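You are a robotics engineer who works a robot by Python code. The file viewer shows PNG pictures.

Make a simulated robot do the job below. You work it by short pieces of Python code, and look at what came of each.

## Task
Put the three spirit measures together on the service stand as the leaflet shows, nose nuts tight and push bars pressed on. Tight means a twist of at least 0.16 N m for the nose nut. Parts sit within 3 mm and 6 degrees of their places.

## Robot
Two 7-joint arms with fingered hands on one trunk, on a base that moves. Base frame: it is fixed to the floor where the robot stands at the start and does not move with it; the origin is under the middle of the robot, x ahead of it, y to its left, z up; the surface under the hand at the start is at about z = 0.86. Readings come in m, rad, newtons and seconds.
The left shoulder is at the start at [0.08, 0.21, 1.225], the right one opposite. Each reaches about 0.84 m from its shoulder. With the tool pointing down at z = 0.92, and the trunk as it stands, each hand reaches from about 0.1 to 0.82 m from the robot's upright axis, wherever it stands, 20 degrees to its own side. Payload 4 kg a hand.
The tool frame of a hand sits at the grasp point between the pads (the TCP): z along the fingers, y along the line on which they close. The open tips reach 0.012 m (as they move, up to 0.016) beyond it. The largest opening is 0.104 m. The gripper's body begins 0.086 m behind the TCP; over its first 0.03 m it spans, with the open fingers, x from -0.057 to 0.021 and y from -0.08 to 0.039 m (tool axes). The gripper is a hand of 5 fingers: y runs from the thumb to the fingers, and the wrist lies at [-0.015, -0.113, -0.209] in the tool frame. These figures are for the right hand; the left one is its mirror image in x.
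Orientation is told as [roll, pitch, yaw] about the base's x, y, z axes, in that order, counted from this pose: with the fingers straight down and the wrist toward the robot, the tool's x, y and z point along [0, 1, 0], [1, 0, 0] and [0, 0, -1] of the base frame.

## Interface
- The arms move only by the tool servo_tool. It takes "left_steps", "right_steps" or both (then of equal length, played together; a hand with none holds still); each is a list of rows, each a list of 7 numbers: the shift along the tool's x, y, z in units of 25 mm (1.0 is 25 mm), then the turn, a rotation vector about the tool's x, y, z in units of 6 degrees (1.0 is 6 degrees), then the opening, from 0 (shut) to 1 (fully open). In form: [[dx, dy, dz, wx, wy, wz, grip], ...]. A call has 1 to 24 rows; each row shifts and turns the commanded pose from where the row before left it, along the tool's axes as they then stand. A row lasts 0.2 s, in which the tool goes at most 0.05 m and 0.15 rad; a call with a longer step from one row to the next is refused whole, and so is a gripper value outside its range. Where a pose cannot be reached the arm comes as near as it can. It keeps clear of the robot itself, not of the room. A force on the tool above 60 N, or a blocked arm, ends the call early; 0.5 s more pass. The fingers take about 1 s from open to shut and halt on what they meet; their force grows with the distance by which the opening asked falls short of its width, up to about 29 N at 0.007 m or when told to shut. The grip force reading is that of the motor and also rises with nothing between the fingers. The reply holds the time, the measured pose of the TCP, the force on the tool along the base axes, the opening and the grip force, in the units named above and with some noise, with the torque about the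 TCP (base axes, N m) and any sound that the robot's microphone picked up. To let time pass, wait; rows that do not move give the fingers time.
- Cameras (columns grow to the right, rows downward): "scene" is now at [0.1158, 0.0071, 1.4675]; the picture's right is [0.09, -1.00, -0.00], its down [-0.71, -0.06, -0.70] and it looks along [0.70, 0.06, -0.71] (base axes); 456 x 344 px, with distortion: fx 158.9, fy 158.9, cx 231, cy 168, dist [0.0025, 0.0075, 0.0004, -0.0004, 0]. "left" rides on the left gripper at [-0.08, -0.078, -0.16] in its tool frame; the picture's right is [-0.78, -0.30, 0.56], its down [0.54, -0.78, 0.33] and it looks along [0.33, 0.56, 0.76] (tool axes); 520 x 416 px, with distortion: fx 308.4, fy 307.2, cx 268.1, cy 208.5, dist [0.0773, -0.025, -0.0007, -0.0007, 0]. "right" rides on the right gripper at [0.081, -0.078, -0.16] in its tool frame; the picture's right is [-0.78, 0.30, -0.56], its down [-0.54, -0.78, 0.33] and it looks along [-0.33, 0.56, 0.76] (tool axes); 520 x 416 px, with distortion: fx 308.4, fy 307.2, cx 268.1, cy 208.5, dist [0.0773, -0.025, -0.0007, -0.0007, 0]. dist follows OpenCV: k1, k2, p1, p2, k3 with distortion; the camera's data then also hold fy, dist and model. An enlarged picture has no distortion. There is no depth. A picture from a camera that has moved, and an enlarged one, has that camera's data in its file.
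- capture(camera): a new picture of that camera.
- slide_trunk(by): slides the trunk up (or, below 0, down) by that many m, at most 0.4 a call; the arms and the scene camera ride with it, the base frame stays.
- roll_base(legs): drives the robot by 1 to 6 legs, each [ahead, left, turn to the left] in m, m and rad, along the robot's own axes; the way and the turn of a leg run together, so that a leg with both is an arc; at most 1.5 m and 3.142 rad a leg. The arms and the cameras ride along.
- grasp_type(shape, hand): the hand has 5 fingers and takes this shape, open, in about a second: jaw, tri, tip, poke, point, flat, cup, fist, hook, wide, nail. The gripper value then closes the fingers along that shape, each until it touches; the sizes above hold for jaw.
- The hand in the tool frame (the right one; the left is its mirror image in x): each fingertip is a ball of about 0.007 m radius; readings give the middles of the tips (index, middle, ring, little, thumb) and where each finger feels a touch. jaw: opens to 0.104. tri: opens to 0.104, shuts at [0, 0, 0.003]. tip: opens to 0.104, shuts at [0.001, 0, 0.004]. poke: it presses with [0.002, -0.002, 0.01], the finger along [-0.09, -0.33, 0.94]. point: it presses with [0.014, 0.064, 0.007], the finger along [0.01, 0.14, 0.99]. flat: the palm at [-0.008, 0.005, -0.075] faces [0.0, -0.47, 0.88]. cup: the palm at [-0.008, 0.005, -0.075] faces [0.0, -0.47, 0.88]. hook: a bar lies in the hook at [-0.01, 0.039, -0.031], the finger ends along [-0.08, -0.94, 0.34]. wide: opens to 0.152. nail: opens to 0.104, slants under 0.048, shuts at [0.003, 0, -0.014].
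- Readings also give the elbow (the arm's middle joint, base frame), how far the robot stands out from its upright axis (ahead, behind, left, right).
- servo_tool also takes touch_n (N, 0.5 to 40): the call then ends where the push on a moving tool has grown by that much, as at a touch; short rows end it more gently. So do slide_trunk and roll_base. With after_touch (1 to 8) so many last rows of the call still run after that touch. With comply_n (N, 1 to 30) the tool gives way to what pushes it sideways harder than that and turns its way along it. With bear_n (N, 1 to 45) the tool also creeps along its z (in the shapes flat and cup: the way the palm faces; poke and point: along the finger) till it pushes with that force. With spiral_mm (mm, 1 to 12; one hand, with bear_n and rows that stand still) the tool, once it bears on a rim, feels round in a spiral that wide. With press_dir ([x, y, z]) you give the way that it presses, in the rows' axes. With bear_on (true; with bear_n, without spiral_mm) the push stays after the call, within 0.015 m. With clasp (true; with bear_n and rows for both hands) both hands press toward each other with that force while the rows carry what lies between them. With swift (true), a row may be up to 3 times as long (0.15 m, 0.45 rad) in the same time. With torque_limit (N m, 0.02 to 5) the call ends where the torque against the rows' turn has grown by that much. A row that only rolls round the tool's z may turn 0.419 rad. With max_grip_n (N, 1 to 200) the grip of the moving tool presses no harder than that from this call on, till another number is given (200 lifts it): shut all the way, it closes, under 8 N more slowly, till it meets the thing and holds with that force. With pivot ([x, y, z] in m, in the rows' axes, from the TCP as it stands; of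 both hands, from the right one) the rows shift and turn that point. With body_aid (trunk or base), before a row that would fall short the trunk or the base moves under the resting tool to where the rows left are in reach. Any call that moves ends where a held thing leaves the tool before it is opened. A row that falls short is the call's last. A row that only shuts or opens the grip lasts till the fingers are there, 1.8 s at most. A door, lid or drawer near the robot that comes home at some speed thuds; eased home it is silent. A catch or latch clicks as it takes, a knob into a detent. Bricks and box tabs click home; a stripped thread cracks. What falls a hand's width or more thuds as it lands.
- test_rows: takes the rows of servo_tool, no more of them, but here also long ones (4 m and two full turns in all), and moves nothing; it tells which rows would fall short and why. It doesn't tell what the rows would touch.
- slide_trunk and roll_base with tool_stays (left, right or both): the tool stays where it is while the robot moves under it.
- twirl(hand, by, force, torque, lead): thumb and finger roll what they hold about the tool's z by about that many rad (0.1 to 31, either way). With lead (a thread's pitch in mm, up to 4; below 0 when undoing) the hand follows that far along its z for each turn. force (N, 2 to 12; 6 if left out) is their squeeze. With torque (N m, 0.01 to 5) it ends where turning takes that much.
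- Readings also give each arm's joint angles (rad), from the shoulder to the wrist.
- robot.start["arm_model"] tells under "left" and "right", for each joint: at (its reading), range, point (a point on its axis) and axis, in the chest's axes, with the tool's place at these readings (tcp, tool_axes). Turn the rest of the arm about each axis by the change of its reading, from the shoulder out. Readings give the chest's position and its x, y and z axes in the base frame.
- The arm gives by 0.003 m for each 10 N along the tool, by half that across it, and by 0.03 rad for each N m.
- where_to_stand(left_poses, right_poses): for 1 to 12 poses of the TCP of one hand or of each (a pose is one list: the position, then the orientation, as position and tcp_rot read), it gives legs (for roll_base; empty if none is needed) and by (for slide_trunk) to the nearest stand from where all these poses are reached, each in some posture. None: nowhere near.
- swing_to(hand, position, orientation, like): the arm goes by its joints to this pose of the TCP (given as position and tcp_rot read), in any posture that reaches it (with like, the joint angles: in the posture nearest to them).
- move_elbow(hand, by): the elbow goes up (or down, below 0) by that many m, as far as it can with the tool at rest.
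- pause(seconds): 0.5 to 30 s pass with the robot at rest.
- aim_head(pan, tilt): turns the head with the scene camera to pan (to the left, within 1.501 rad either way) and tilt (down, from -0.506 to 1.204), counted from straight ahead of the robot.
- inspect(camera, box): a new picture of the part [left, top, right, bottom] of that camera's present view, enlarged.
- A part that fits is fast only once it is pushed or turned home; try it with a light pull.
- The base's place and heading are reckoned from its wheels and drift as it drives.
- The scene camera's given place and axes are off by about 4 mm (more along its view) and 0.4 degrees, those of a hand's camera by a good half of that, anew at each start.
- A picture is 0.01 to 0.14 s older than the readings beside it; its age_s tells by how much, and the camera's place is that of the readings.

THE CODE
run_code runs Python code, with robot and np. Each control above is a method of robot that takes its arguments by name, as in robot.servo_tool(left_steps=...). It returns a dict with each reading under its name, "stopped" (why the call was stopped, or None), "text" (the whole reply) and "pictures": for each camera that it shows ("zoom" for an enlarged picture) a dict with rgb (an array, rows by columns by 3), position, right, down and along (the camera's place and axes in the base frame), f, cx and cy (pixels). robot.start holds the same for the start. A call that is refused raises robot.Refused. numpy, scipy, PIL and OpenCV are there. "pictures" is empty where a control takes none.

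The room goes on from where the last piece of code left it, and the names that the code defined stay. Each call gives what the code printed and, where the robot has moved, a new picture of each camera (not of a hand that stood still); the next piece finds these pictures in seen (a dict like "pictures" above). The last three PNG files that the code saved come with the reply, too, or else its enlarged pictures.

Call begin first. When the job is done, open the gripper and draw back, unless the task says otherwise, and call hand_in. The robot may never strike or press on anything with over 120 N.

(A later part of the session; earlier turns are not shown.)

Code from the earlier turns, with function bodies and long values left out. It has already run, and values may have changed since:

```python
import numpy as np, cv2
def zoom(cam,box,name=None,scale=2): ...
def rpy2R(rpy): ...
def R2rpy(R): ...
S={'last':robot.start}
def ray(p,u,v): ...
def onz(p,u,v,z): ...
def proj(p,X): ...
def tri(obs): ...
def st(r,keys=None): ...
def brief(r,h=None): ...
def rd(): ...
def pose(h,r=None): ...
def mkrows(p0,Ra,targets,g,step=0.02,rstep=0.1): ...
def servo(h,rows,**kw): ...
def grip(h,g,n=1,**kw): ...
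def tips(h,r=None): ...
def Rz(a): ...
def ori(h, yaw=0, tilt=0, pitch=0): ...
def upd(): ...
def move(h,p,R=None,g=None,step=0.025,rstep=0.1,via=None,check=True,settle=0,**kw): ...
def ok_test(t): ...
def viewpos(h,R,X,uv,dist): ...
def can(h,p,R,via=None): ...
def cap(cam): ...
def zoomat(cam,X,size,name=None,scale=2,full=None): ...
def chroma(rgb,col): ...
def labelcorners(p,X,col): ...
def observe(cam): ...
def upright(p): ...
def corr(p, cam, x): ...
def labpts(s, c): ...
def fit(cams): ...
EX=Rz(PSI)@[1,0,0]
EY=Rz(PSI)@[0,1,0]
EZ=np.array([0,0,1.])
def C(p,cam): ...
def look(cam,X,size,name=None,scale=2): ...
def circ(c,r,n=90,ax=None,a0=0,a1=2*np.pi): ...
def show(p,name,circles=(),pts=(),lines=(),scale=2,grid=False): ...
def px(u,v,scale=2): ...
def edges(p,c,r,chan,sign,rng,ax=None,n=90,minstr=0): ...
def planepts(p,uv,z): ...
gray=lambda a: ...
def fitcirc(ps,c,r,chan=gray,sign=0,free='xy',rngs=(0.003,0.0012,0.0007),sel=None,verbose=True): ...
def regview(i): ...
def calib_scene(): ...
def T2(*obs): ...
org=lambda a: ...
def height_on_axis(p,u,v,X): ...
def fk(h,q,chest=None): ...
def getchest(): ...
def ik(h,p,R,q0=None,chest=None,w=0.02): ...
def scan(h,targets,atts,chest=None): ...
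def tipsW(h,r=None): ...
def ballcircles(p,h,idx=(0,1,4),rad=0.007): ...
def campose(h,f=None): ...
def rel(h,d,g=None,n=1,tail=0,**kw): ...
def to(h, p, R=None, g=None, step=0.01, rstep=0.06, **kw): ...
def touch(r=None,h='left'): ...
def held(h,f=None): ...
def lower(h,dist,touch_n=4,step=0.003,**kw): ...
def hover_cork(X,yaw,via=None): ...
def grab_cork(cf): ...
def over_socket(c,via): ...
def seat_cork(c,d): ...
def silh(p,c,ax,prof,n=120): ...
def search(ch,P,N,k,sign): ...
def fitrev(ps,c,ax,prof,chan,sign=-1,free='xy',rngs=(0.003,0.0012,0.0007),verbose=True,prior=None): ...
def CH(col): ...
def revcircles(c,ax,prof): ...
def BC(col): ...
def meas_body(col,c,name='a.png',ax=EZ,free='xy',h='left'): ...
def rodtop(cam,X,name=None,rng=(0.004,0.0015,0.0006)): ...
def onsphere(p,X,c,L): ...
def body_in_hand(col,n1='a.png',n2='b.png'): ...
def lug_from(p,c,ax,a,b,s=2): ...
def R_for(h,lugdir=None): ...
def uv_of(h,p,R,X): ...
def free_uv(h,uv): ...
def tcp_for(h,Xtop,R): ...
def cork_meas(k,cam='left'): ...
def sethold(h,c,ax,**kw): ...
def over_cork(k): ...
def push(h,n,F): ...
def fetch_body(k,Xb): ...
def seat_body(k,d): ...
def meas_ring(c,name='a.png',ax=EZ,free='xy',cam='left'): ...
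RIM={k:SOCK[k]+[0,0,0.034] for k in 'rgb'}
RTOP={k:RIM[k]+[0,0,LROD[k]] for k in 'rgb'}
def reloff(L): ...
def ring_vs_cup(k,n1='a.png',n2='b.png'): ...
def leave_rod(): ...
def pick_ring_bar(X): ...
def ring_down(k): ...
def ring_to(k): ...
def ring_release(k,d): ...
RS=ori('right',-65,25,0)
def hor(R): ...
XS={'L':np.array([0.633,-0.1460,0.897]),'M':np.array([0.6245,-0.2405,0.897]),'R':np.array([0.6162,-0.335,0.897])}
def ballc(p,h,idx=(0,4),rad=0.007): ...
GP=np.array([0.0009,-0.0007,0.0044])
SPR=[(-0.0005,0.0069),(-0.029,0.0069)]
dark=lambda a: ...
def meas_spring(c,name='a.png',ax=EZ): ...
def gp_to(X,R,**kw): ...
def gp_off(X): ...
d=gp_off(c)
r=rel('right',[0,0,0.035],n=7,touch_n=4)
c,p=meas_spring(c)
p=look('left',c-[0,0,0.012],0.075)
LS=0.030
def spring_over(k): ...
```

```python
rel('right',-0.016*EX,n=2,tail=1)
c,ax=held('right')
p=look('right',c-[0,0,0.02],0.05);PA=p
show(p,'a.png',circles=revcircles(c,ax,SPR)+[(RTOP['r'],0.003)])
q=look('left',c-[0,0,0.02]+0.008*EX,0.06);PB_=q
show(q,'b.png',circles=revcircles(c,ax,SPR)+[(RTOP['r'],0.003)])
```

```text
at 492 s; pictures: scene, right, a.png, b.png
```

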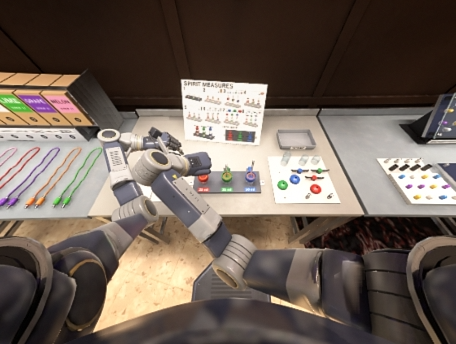

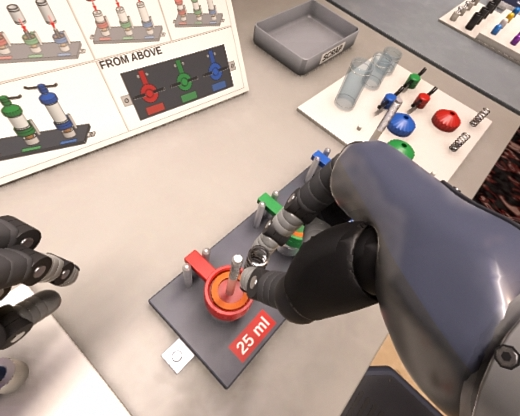

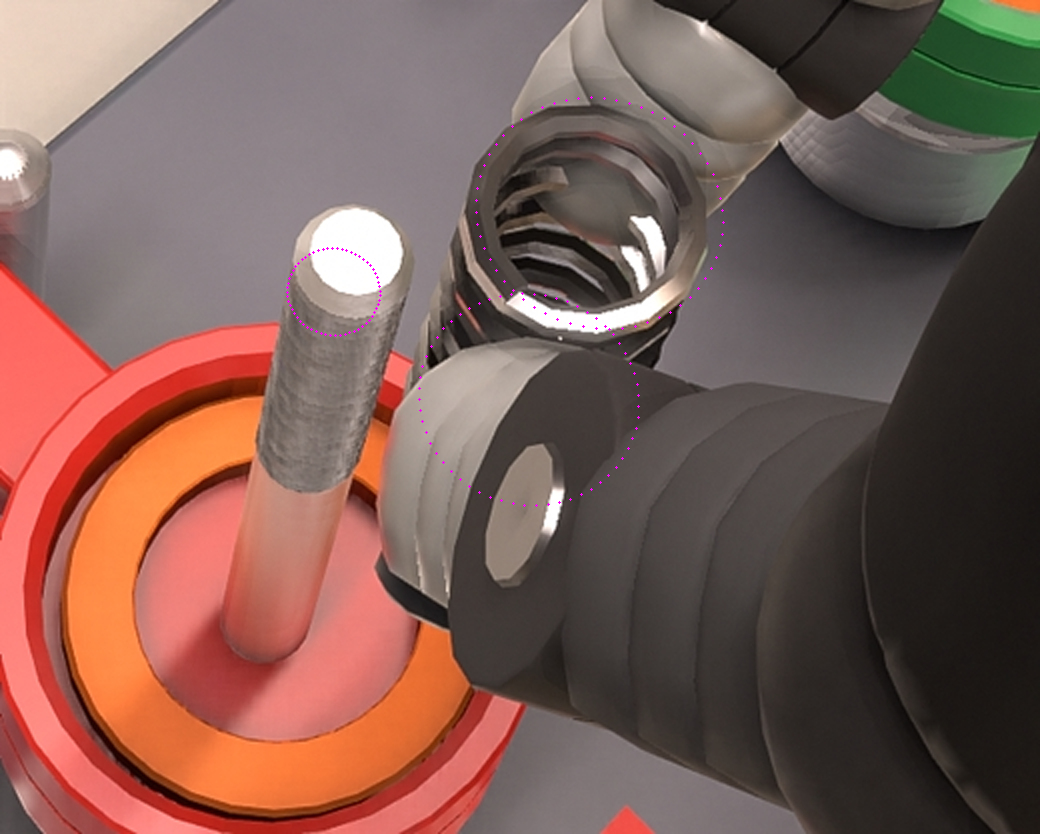

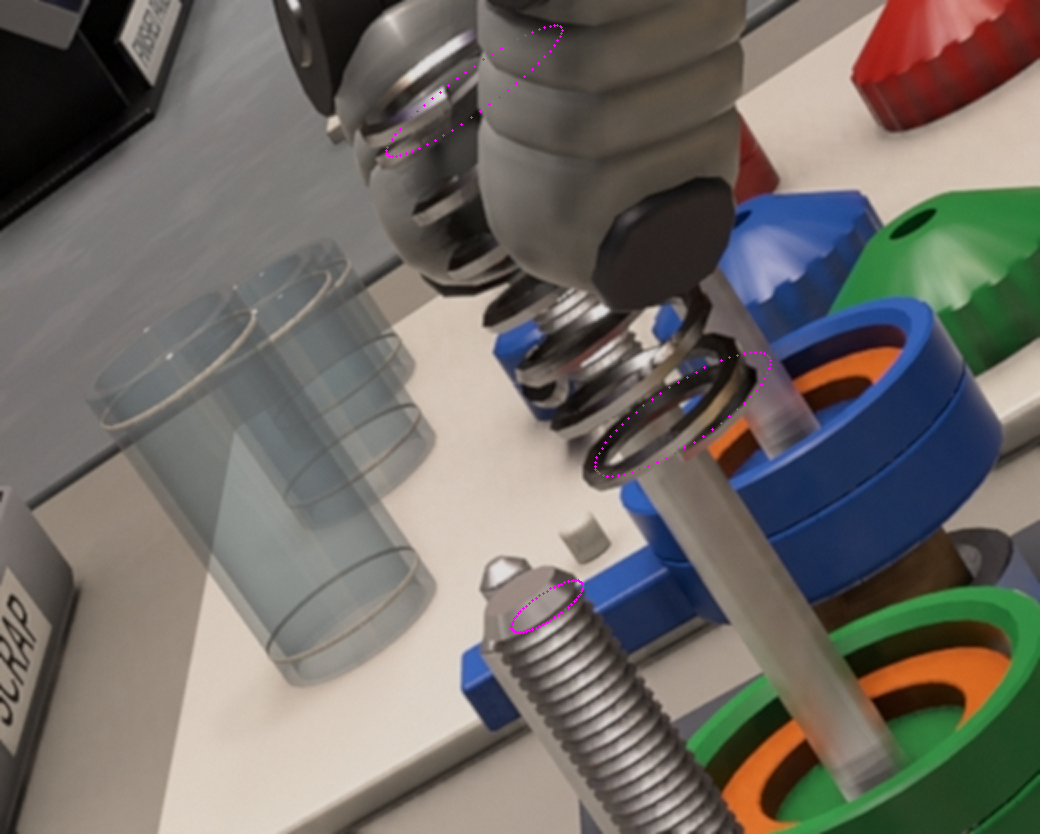

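```python
def along(p,uv,X,s=2):
    o,d=ray(p,*px(*uv,s));return o+d*((np.array(X)-o)@d)
def pick_off(views,Xo,Xt):
    d,e=reloff([(p['position'],along(p,a,Xo),along(p,b,Xt)) for p,a,b in views]);print('object - target',d*1000,e);return d
d=pick_off([(PA,(519,408),(356,250)),(PB_,(671,427),(527,593))],c-LS*ax,RTOP['r'])
rel('right',[-d[0],-d[1],0],n=2,tail=1)
c,ax=held('right')
q=look('left',c-[0,0,0.03],0.05,'b.png')
```

```text
object - target [-15.2475   3.7819   6.2273] [0.35, 0.35]
at 492 s; pictures: scene, right, b.png
```

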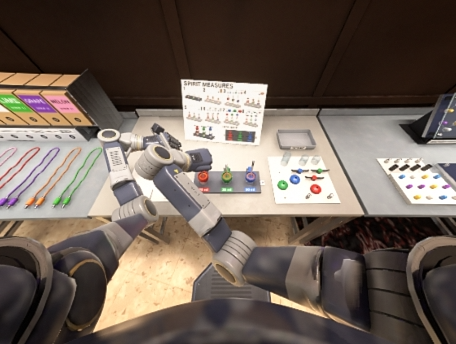

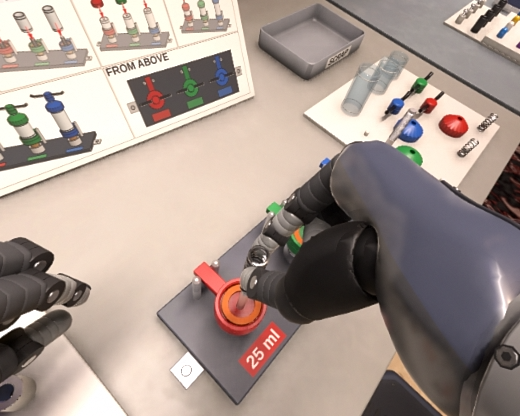

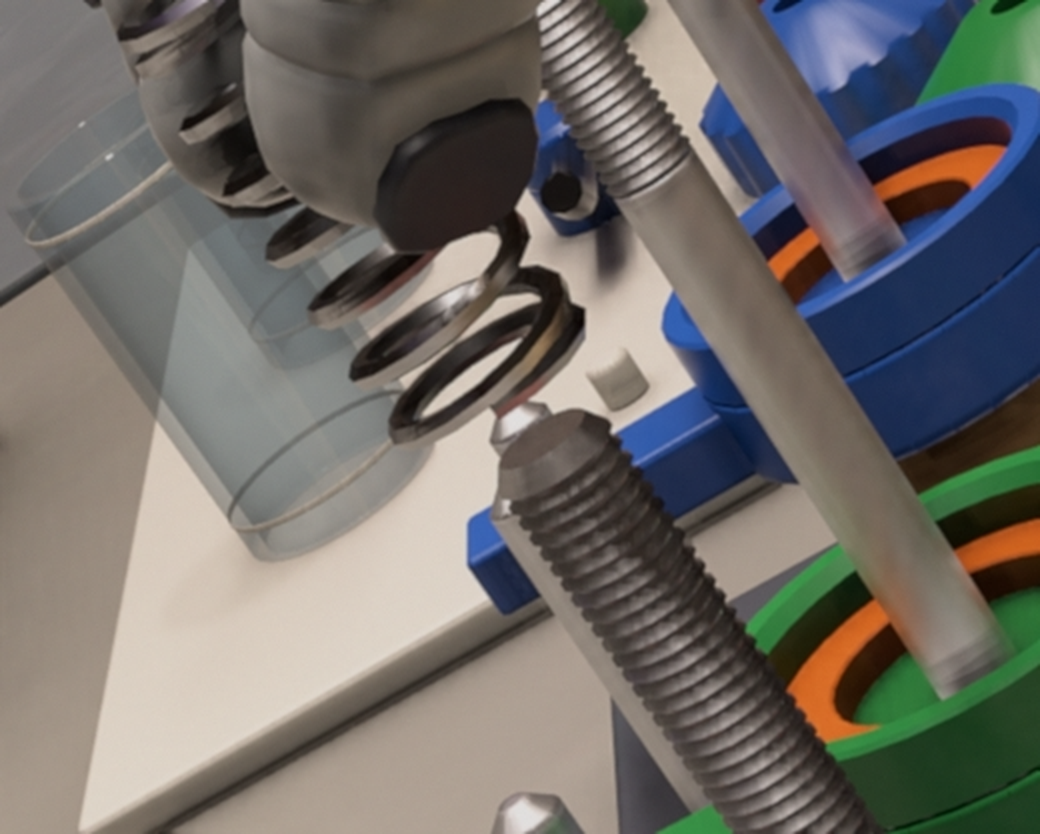

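```python
rel('right',[-0.0013,-0.0001,0],tail=1)
r=lower('right',0.016,2,step=0.001);brief(r,'right')
c,ax=held('right')
q=look('left',c-[0,0,0.02],0.05,'b.png')
p=look('right',c-[0,0,0.02],0.05,'a.png')
```

```text
lowered 17.5 of 16.0 mm stop: None F [0.4, 0.1, -0.3] z 1.0095 []
right p=[0.7369 0.201  1.0095] rpy=[ 0.435 -0.001 -1.223] F=[0.4, 0.1, -0.3] T=[0.0, 0.02, -0.02] w=0.0046 gf=4.9
  right_touch: [[0.0013, 0.0054, 0.0048], None, None, None, [0.0012, -0.0083, 0.0036]]
  right joints allow a turn about the tool's z of: [1.396, -5.411]
at 497 s; pictures: scene, right, b.png, a.png
```

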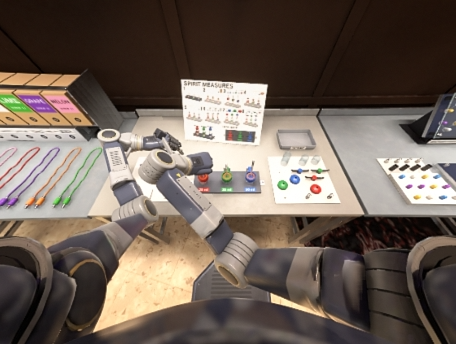

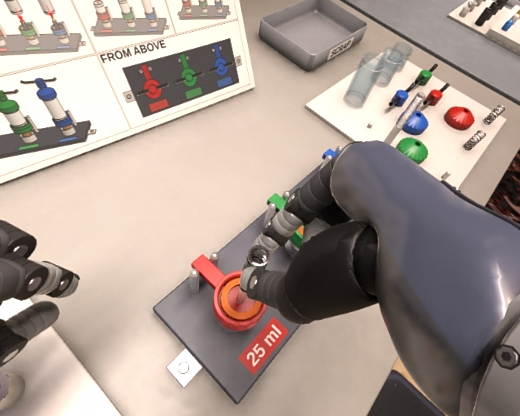

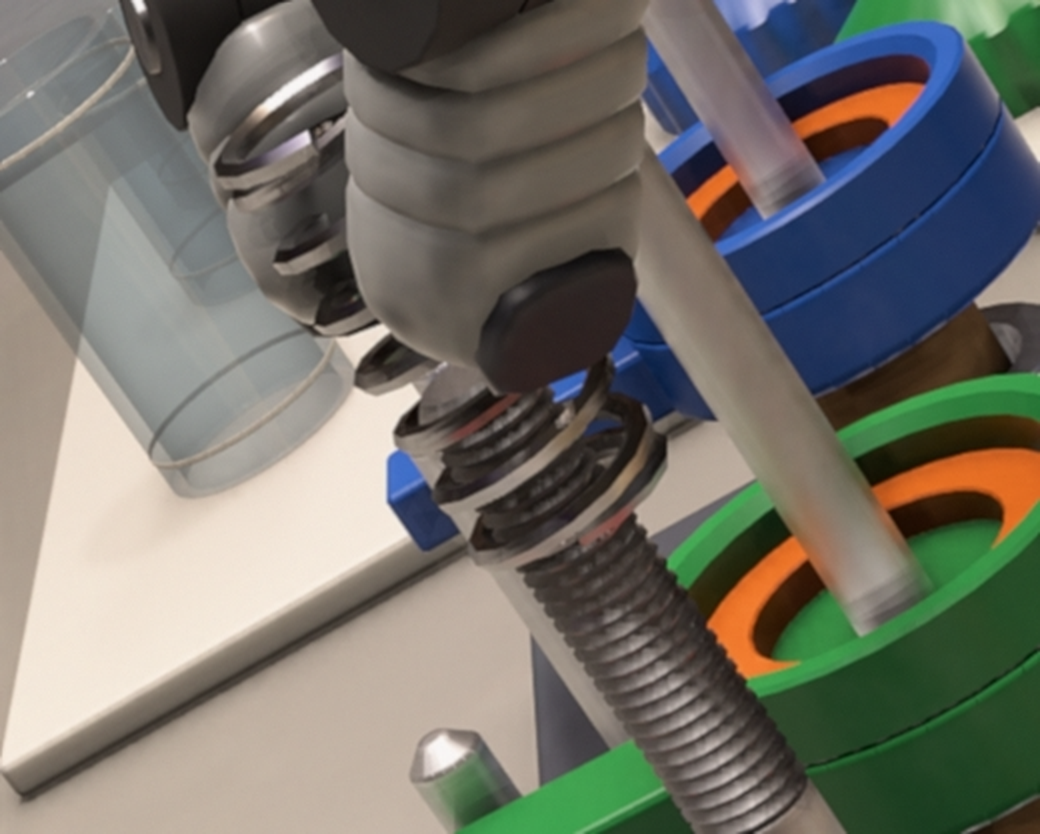

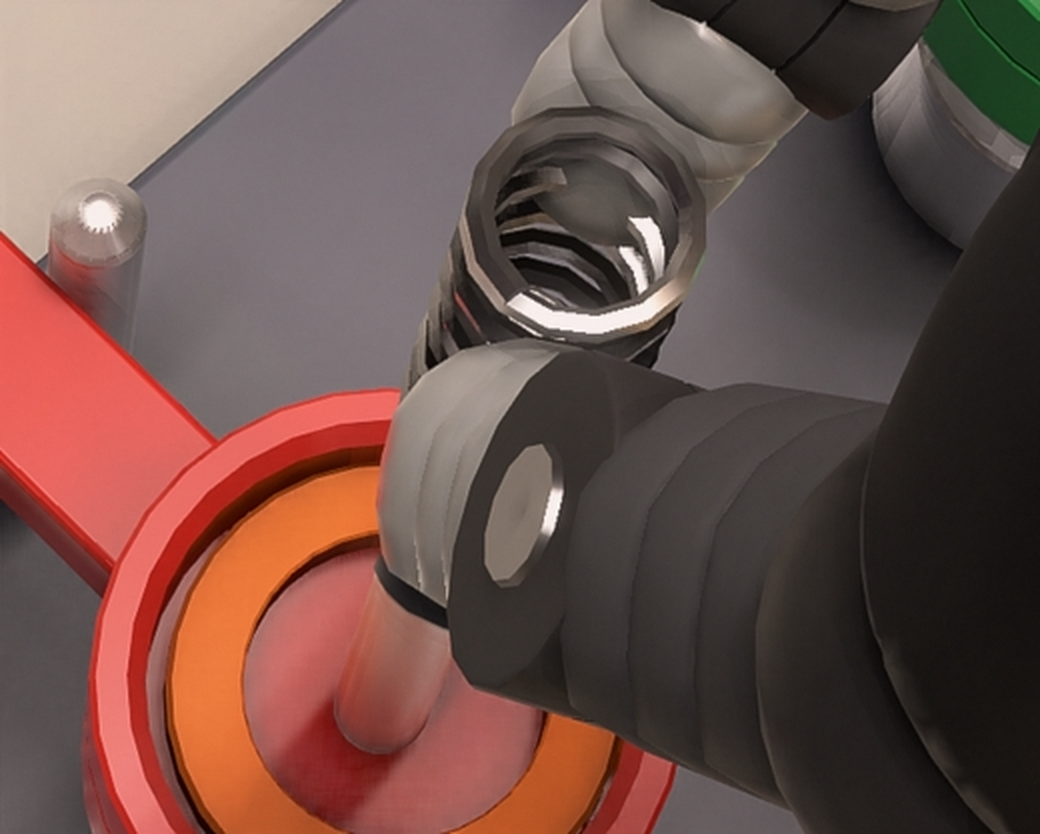

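```python
def guide_down(h,dist,chunk=0.015,touch_n=3,k=0.00025,step=0.003):
    z0=campose(h)[0][2];stops=0
    while True:
        left=dist-(z0-campose(h)[0][2])
        if left<0.0012: return True
        r=rel(h,[0,0,-min(chunk,left)],n=int(np.ceil(min(chunk,left)/step)),touch_n=touch_n)
        stopped=r['stopped'];r=upd();F=np.array(r[h+'_mean force']);print('z %.4f'%r[h+'_position'][2],F,'stop' if stopped else '')
        if np.linalg.norm(F[:2])>0.8: rel(h,[F[0]*k,F[1]*k,0])
        if stopped:
            stops+=1
            if stops>=2: return False
c,ax=held('right')
ok=guide_down('right',c[2]-LS-(RIM['r'][2]-0.007)-0.002);print(ok)
c,ax=held('right');print(c[2]-LS-RIM['r'][2])
q=look('left',RIM['r']+[0,0,0.012],0.07,'b.png')
p=look('right',RIM['r']+[0,0,0.012],0.07,'a.png')
```

```text
z 0.9944 [ 0.06 -0.16 -0.29] 
z 0.9796 [ 0.21 -0.15 -0.14] 
z 0.9651 [ 0.07 -0.55 -0.42] 
z 0.9509 [ 0.6  -0.32 -0.11] 
z 0.9474 [-0.23 -0.53 -0.09] 
True
-0.005336971606978991
at 506 s; pictures: scene, right, b.png, a.png
```

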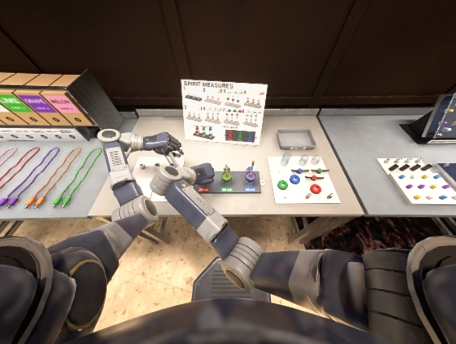

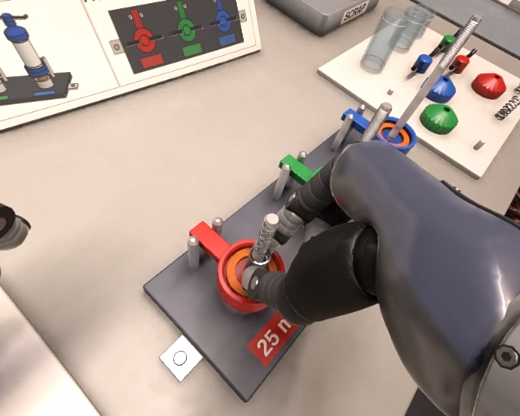

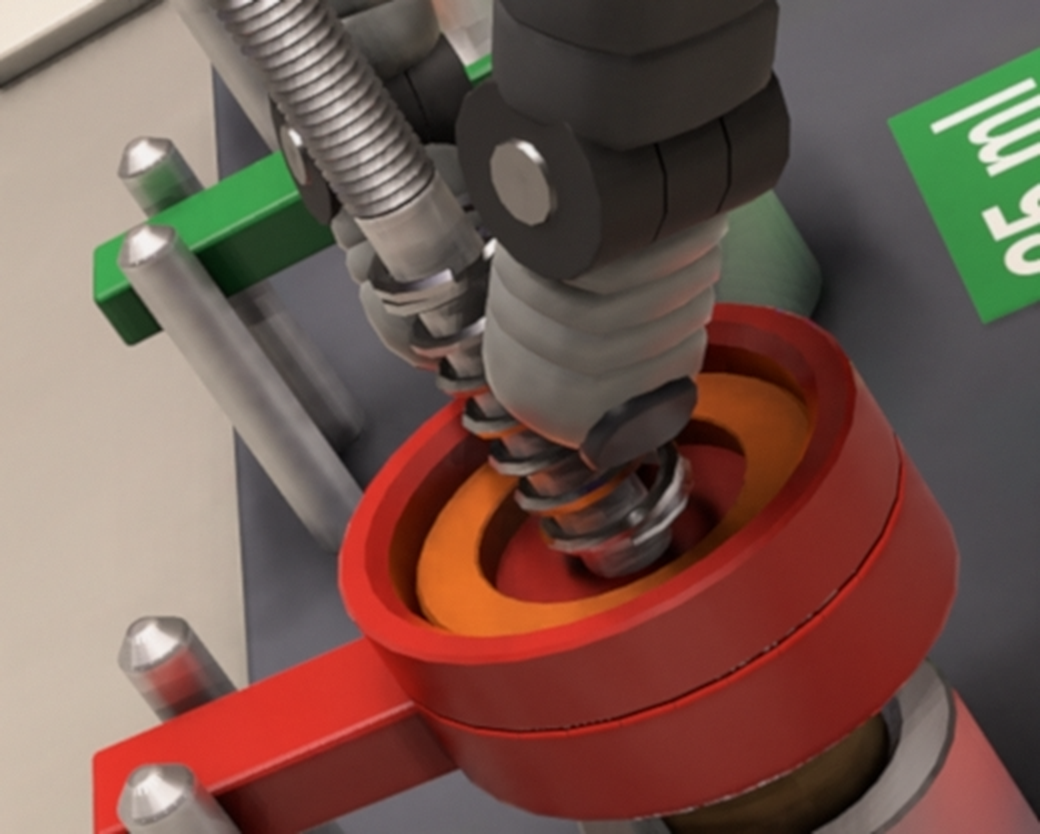

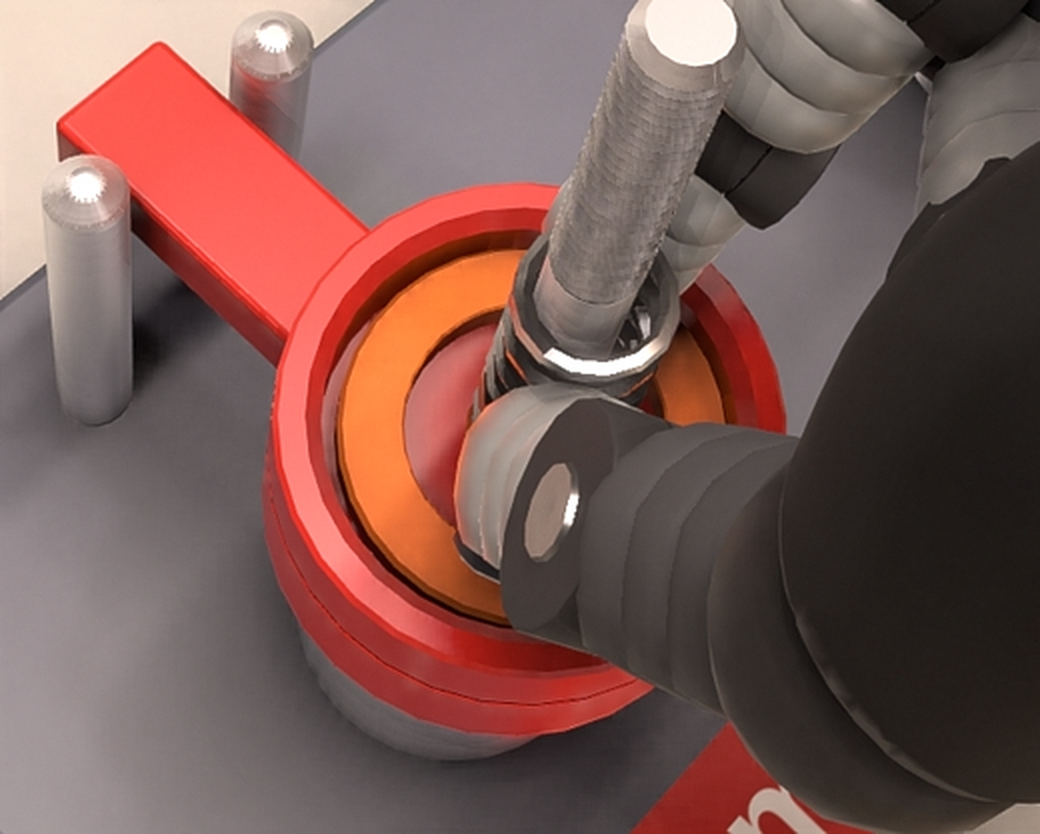

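```python
def leave_r(g=0.36):
    grip('right',g);rel('right',[0,0,0.008],n=1)
    xh_,yh_=hor(pose('right')[1]);rel('right',-0.03*xh_,n=2);rel('right',-0.045*EX,n=3)
def pick_spring(X,R,via):
    r=move('right',X+[0,0,0.025],R,g=0.28,via=via+[(X+[0,0,0.06],R)]);upd()
    c,p=meas_spring(X)
    if np.linalg.norm(c-X)>0.003: raise RuntimeError('moved')
    xh_,yh_=hor(R)
    r=gp_to(c+[0,0,0.004]-0.001*xh_,R,touch_n=2)
    c,p=meas_spring(c)
    r=gp_to(c-[0,0,0.007]-0.001*xh_,R,touch_n=2,step=0.005)
    if r['stopped']: raise RuntimeError('touch')
    c,p=meas_spring(c);d=gp_off(c)-0.001*xh_;print(d*1000)
    if np.linalg.norm(d[:2])>0.0006: rel('right',[d[0],d[1],0],tail=1)
    r=grip('right',0.0,max_grip_n=5);r=upd();brief(r,'right')
    c,p=meas_spring(c);sethold('right',c,EZ)
    r=rel('right',[0,0,0.035],n=7,touch_n=4)
    c,ax=held('right');c,p=meas_spring(c);print(gp_off(c)*1000);sethold('right',c,EZ)
    p=look('left',c-[0,0,0.012],0.075);show(p,'b.png',circles=revcircles(c,EZ,SPR))
r=lower('right',0.002,2,step=0.001)
leave_r()
q=look('left',RIM['r']+[0,0,0.012],0.07,'c.png')
RS2=ori('right',-82,25,0)
pick_spring(XS['M'],RS2,[([0.66,0.1,0.975],RS),([0.635,-0.1,0.975],RS)])
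```

```text
lowered 3.8 of 2.0 mm stop: None F [-0.2, -0.9, 0.0] z 0.9436 []
circle [ 0.6245 -0.2421  0.8965  0.0069] inl 68 / 73
circle [ 0.6256 -0.2437  0.8965  0.0069] inl 62 / 69
circle [ 0.6257 -0.2432  0.8965  0.0069] inl 58 / 68
[-0.3359  0.893   8.236 ]
right p=[ 0.623  -0.2427  0.893 ] rpy=[ 0.443 -0.001 -1.511] F=[0.5, 0.2, -0.5] T=[0.03, -0.01, 0.01] w=0.0083 gf=4.8
  left_mean force: [-0.19, -0.12, 0.06]
  right_mean force: [-0.09, -0.07, -0.07]
  right_touch: [[0.0002, 0.0042, 0.0045], None, None, None, [0.0007, -0.0094, 0.0033]]
circle [ 0.6262 -0.2411  0.8965  0.0069] inl 41 / 48
circle [ 0.627  -0.2427  0.9312  0.0069] inl 37 / 48
[ 1.4536 -0.1453  7.5296]
at 523 s; pictures: scene, right, c.png, a.png, b.png
```

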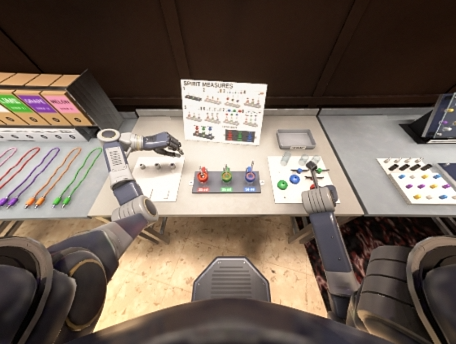

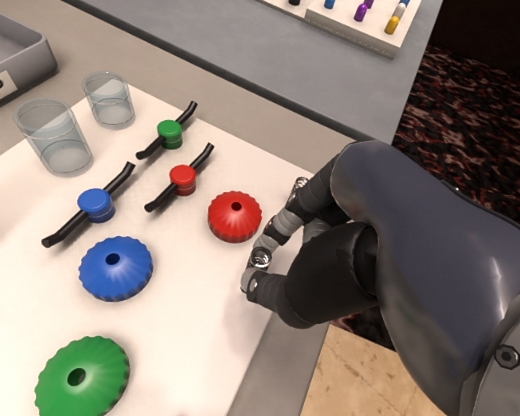

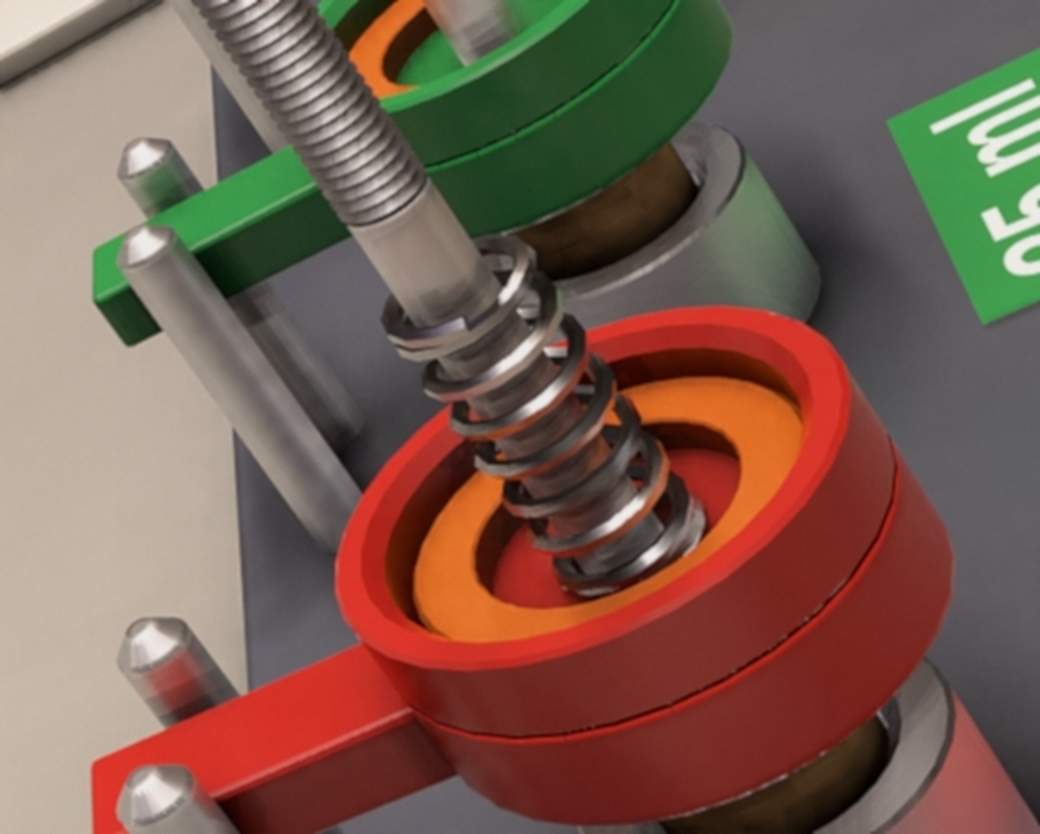

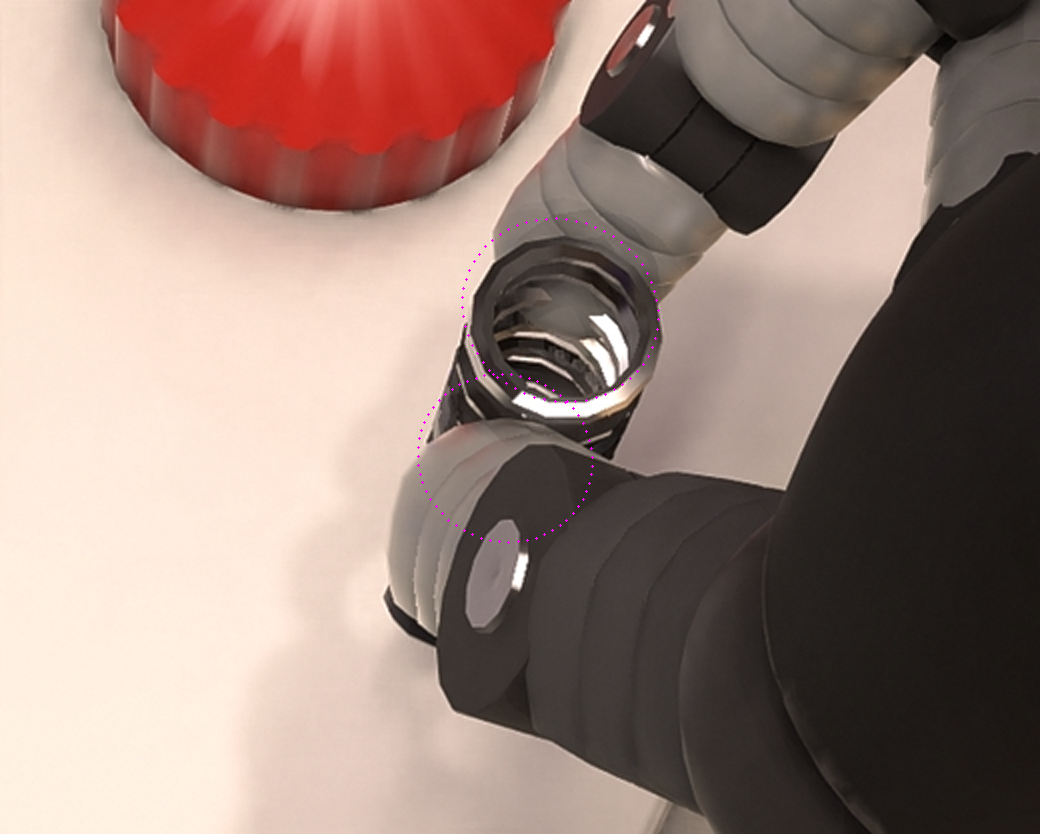

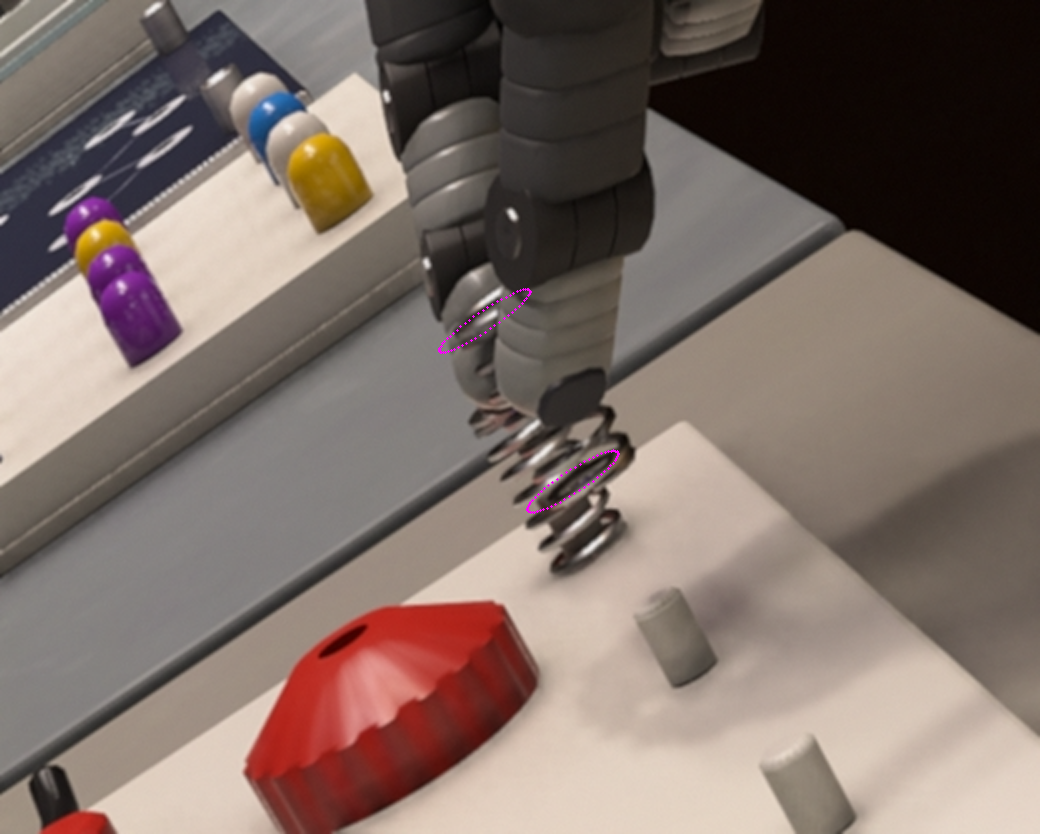

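```python
c0,ax=held('right');p=look('right',c0-[0,0,0.008],0.06)
x=fitcirc([p],c0+[-0.0005,0.0012,-0.0005],0.0069,gray,1,'xy',rngs=(0.0007,0.0004));sethold('right',[x[0],x[1],c0[2]],EZ)
def spring_near(k):
    global PA,PB_
    tgt=tcp_for('right',RTOP[k]-0.016*EX+[0,0,LS+0.006],RS)
    p0=pose('right')[0]
    via=[([p0[0],p0[1],0.97],None),(tgt-0.05*EX-0.05*EY+[0,0,0.004],RS),(tgt-0.03*EX+[0,0,0.004],RS)]
    via[0]=(via[0][0],pose('right')[1])
    r=move('right',tgt,RS,via=via,step=0.02);upd()
    c,ax=held('right')
    PA=look('right',c-[0,0,0.02],0.05);show(PA,'a.png',circles=revcircles(c,ax,SPR)+[(RTOP[k],0.003)])
    PB_=look('left',c-[0,0,0.02]+0.008*EX,0.06);show(PB_,'b.png',circles=revcircles(c,ax,SPR)+[(RTOP[k],0.003)])
    print('model bottom px',(proj(PA,c-0.029*ax)+0.5)*2,'top',(proj(PA,c)+0.5)*2)
    return c,ax
c,ax=spring_near('g')
```

```text
circle [ 0.626  -0.2417  0.9312  0.0069] inl 47 / 58
model bottom px [529.5949 396.0688] top [601.5568 208.6188]
at 529 s; pictures: scene, right, a.png, b.png
```

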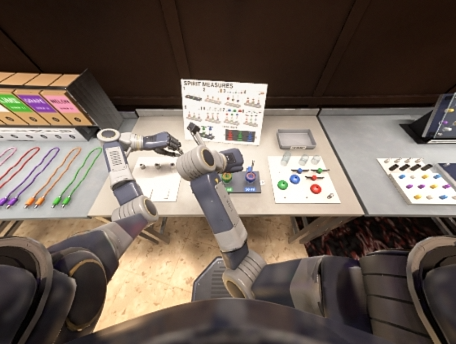

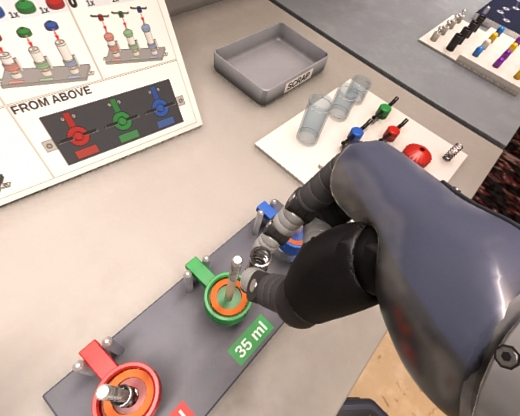

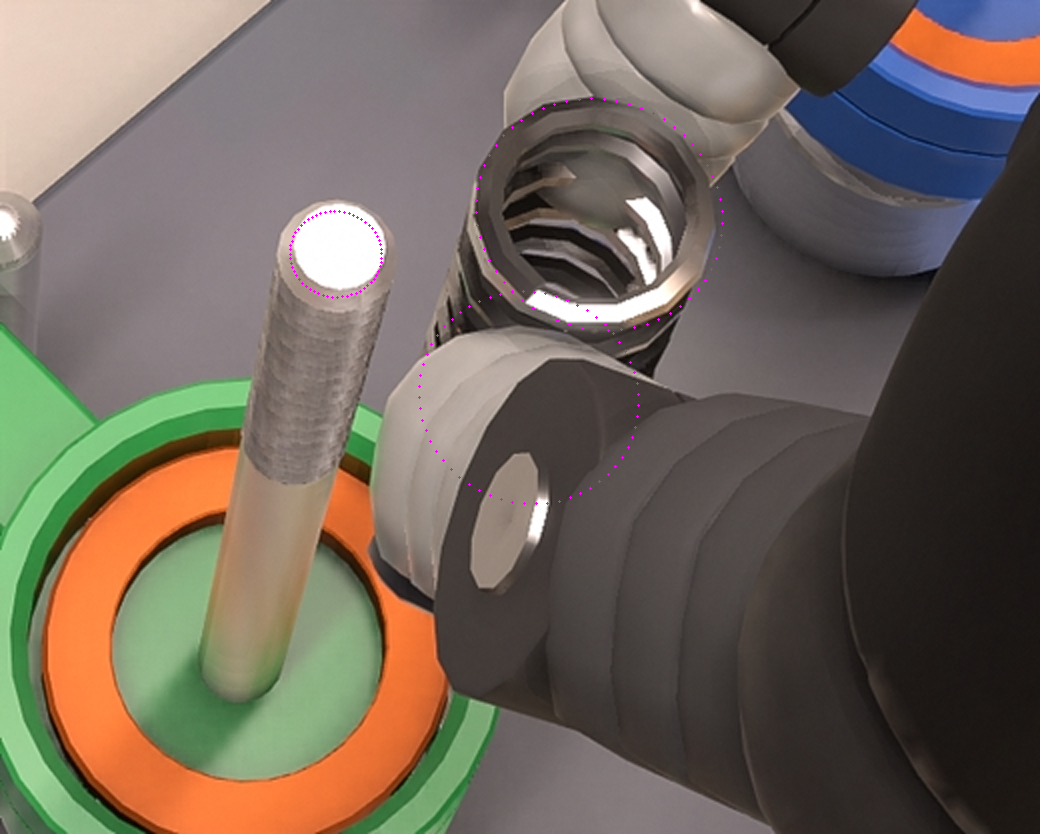

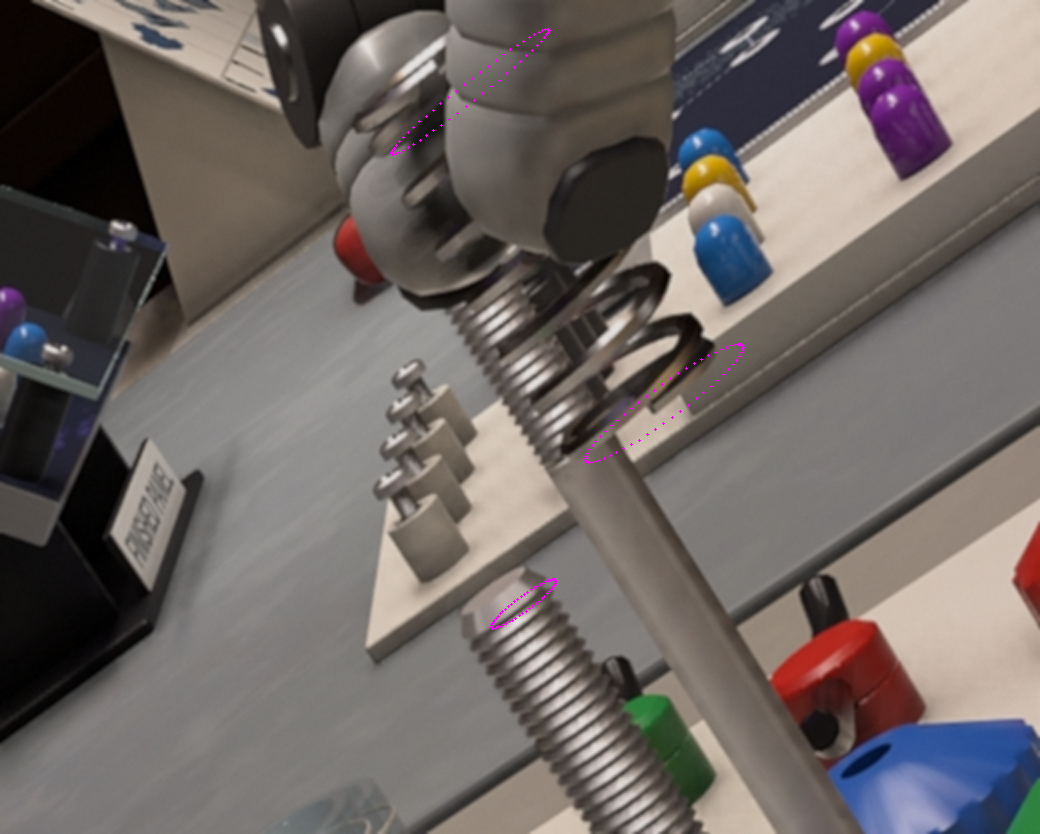

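```python
def spring_align(k,a1,b1,a2,b2):
    c,ax=held('right')
    d=pick_off([(PA,a1,b1),(PB_,a2,b2)],c-LS*ax,RTOP[k])
    rel('right',[-d[0]-0.0004,-d[1],-(d[2]-0.003)],n=3,tail=1)
    c,ax=held('right');q=look('left',c-[0,0,0.03],0.05,'b.png');return q
q=spring_align('g',(524,396),(338,247),(638,400),(495,590))
```

```text
object - target [-16.4299   2.2331   6.11  ] [0.02, 0.02]
at 530 s; pictures: scene, right, b.png
```

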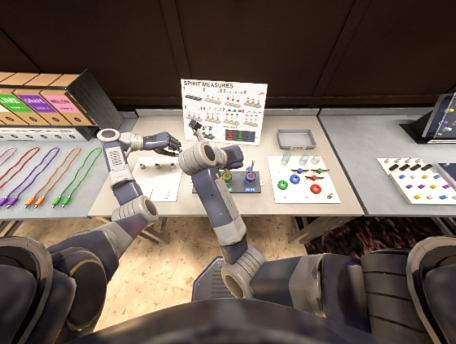

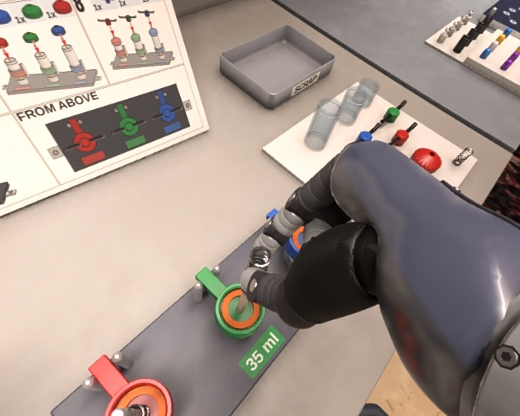

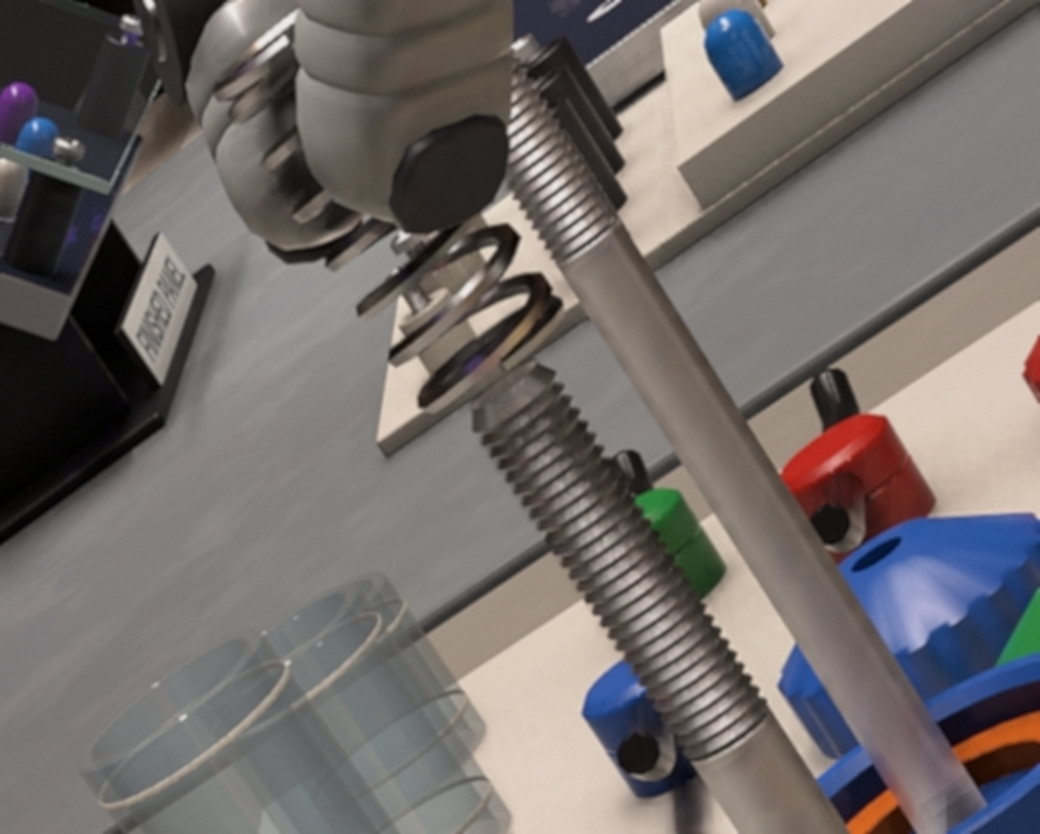

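```python
def spring_down(k):
    r=lower('right',0.012,2,step=0.001)
    if r['stopped']: raise RuntimeError('touch')
    c,ax=held('right');q=look('left',c-[0,0,0.02],0.05,'c.png',1)
    ok=guide_down('right',c[2]-LS-(RIM[k][2]-0.007)-0.0005,chunk=0.02)
    c,ax=held('right');print(ok,c[2]-LS-RIM[k][2])
    if c[2]-LS-RIM[k][2]>0: raise RuntimeError('high')
    leave_r()
    q=look('right',RIM[k]+[0,0,0.012],0.07,'c.png')
spring_down('g')
pick_spring(XS['R']+[0.001,-0.002,0],RS,[([0.645,-0.05,0.975],RS),([0.63,-0.25,0.975],RS)])
```

```text
lowered 11.5 of 12.0 mm stop: None F [-0.1, -1.4, -0.6] z 1.0266 []
z 1.0068 [-0.15 -0.38 -0.16] 
z 0.9863 [0.   0.   0.23] 
z 0.9649 [-0.07  0.01  0.08] 
z 0.9457 [ 0.24 -0.03 -0.31] 
z 0.9440 [0.01 0.14 0.21] 
True -0.006971750648730679
circle [ 0.6177 -0.3375  0.8965  0.0069] inl 55 / 75
circle [ 0.6184 -0.3365  0.8965  0.0069] inl 57 / 71
circle [ 0.619  -0.3357  0.8965  0.0069] inl 59 / 75
[-0.8832  1.4331  5.447 ]
right p=[ 0.6138 -0.3376  0.8945] rpy=[ 0.443 -0.002 -1.22 ] F=[1.1, -0.9, -0.5] T=[-0.03, 0.0, 0.0] w=0.0119 gf=5.3
  left_mean force: [-0.25, -0.34, 0.11]
  right_mean force: [0.24, -0.39, 0.15]
  right_touch: [[0.0005, 0.0054, 0.0041], None, None, None, [-0.0004, -0.0081, 0.002]]
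circle [ 0.6175 -0.3352  0.8965  0.0069] inl 49 / 58
circle [ 0.6182 -0.3345  0.9312  0.0069] inl 54 / 60
[1.1844 0.1881 6.2101]
at 560 s; pictures: scene, right, c.png, a.png, b.png
```

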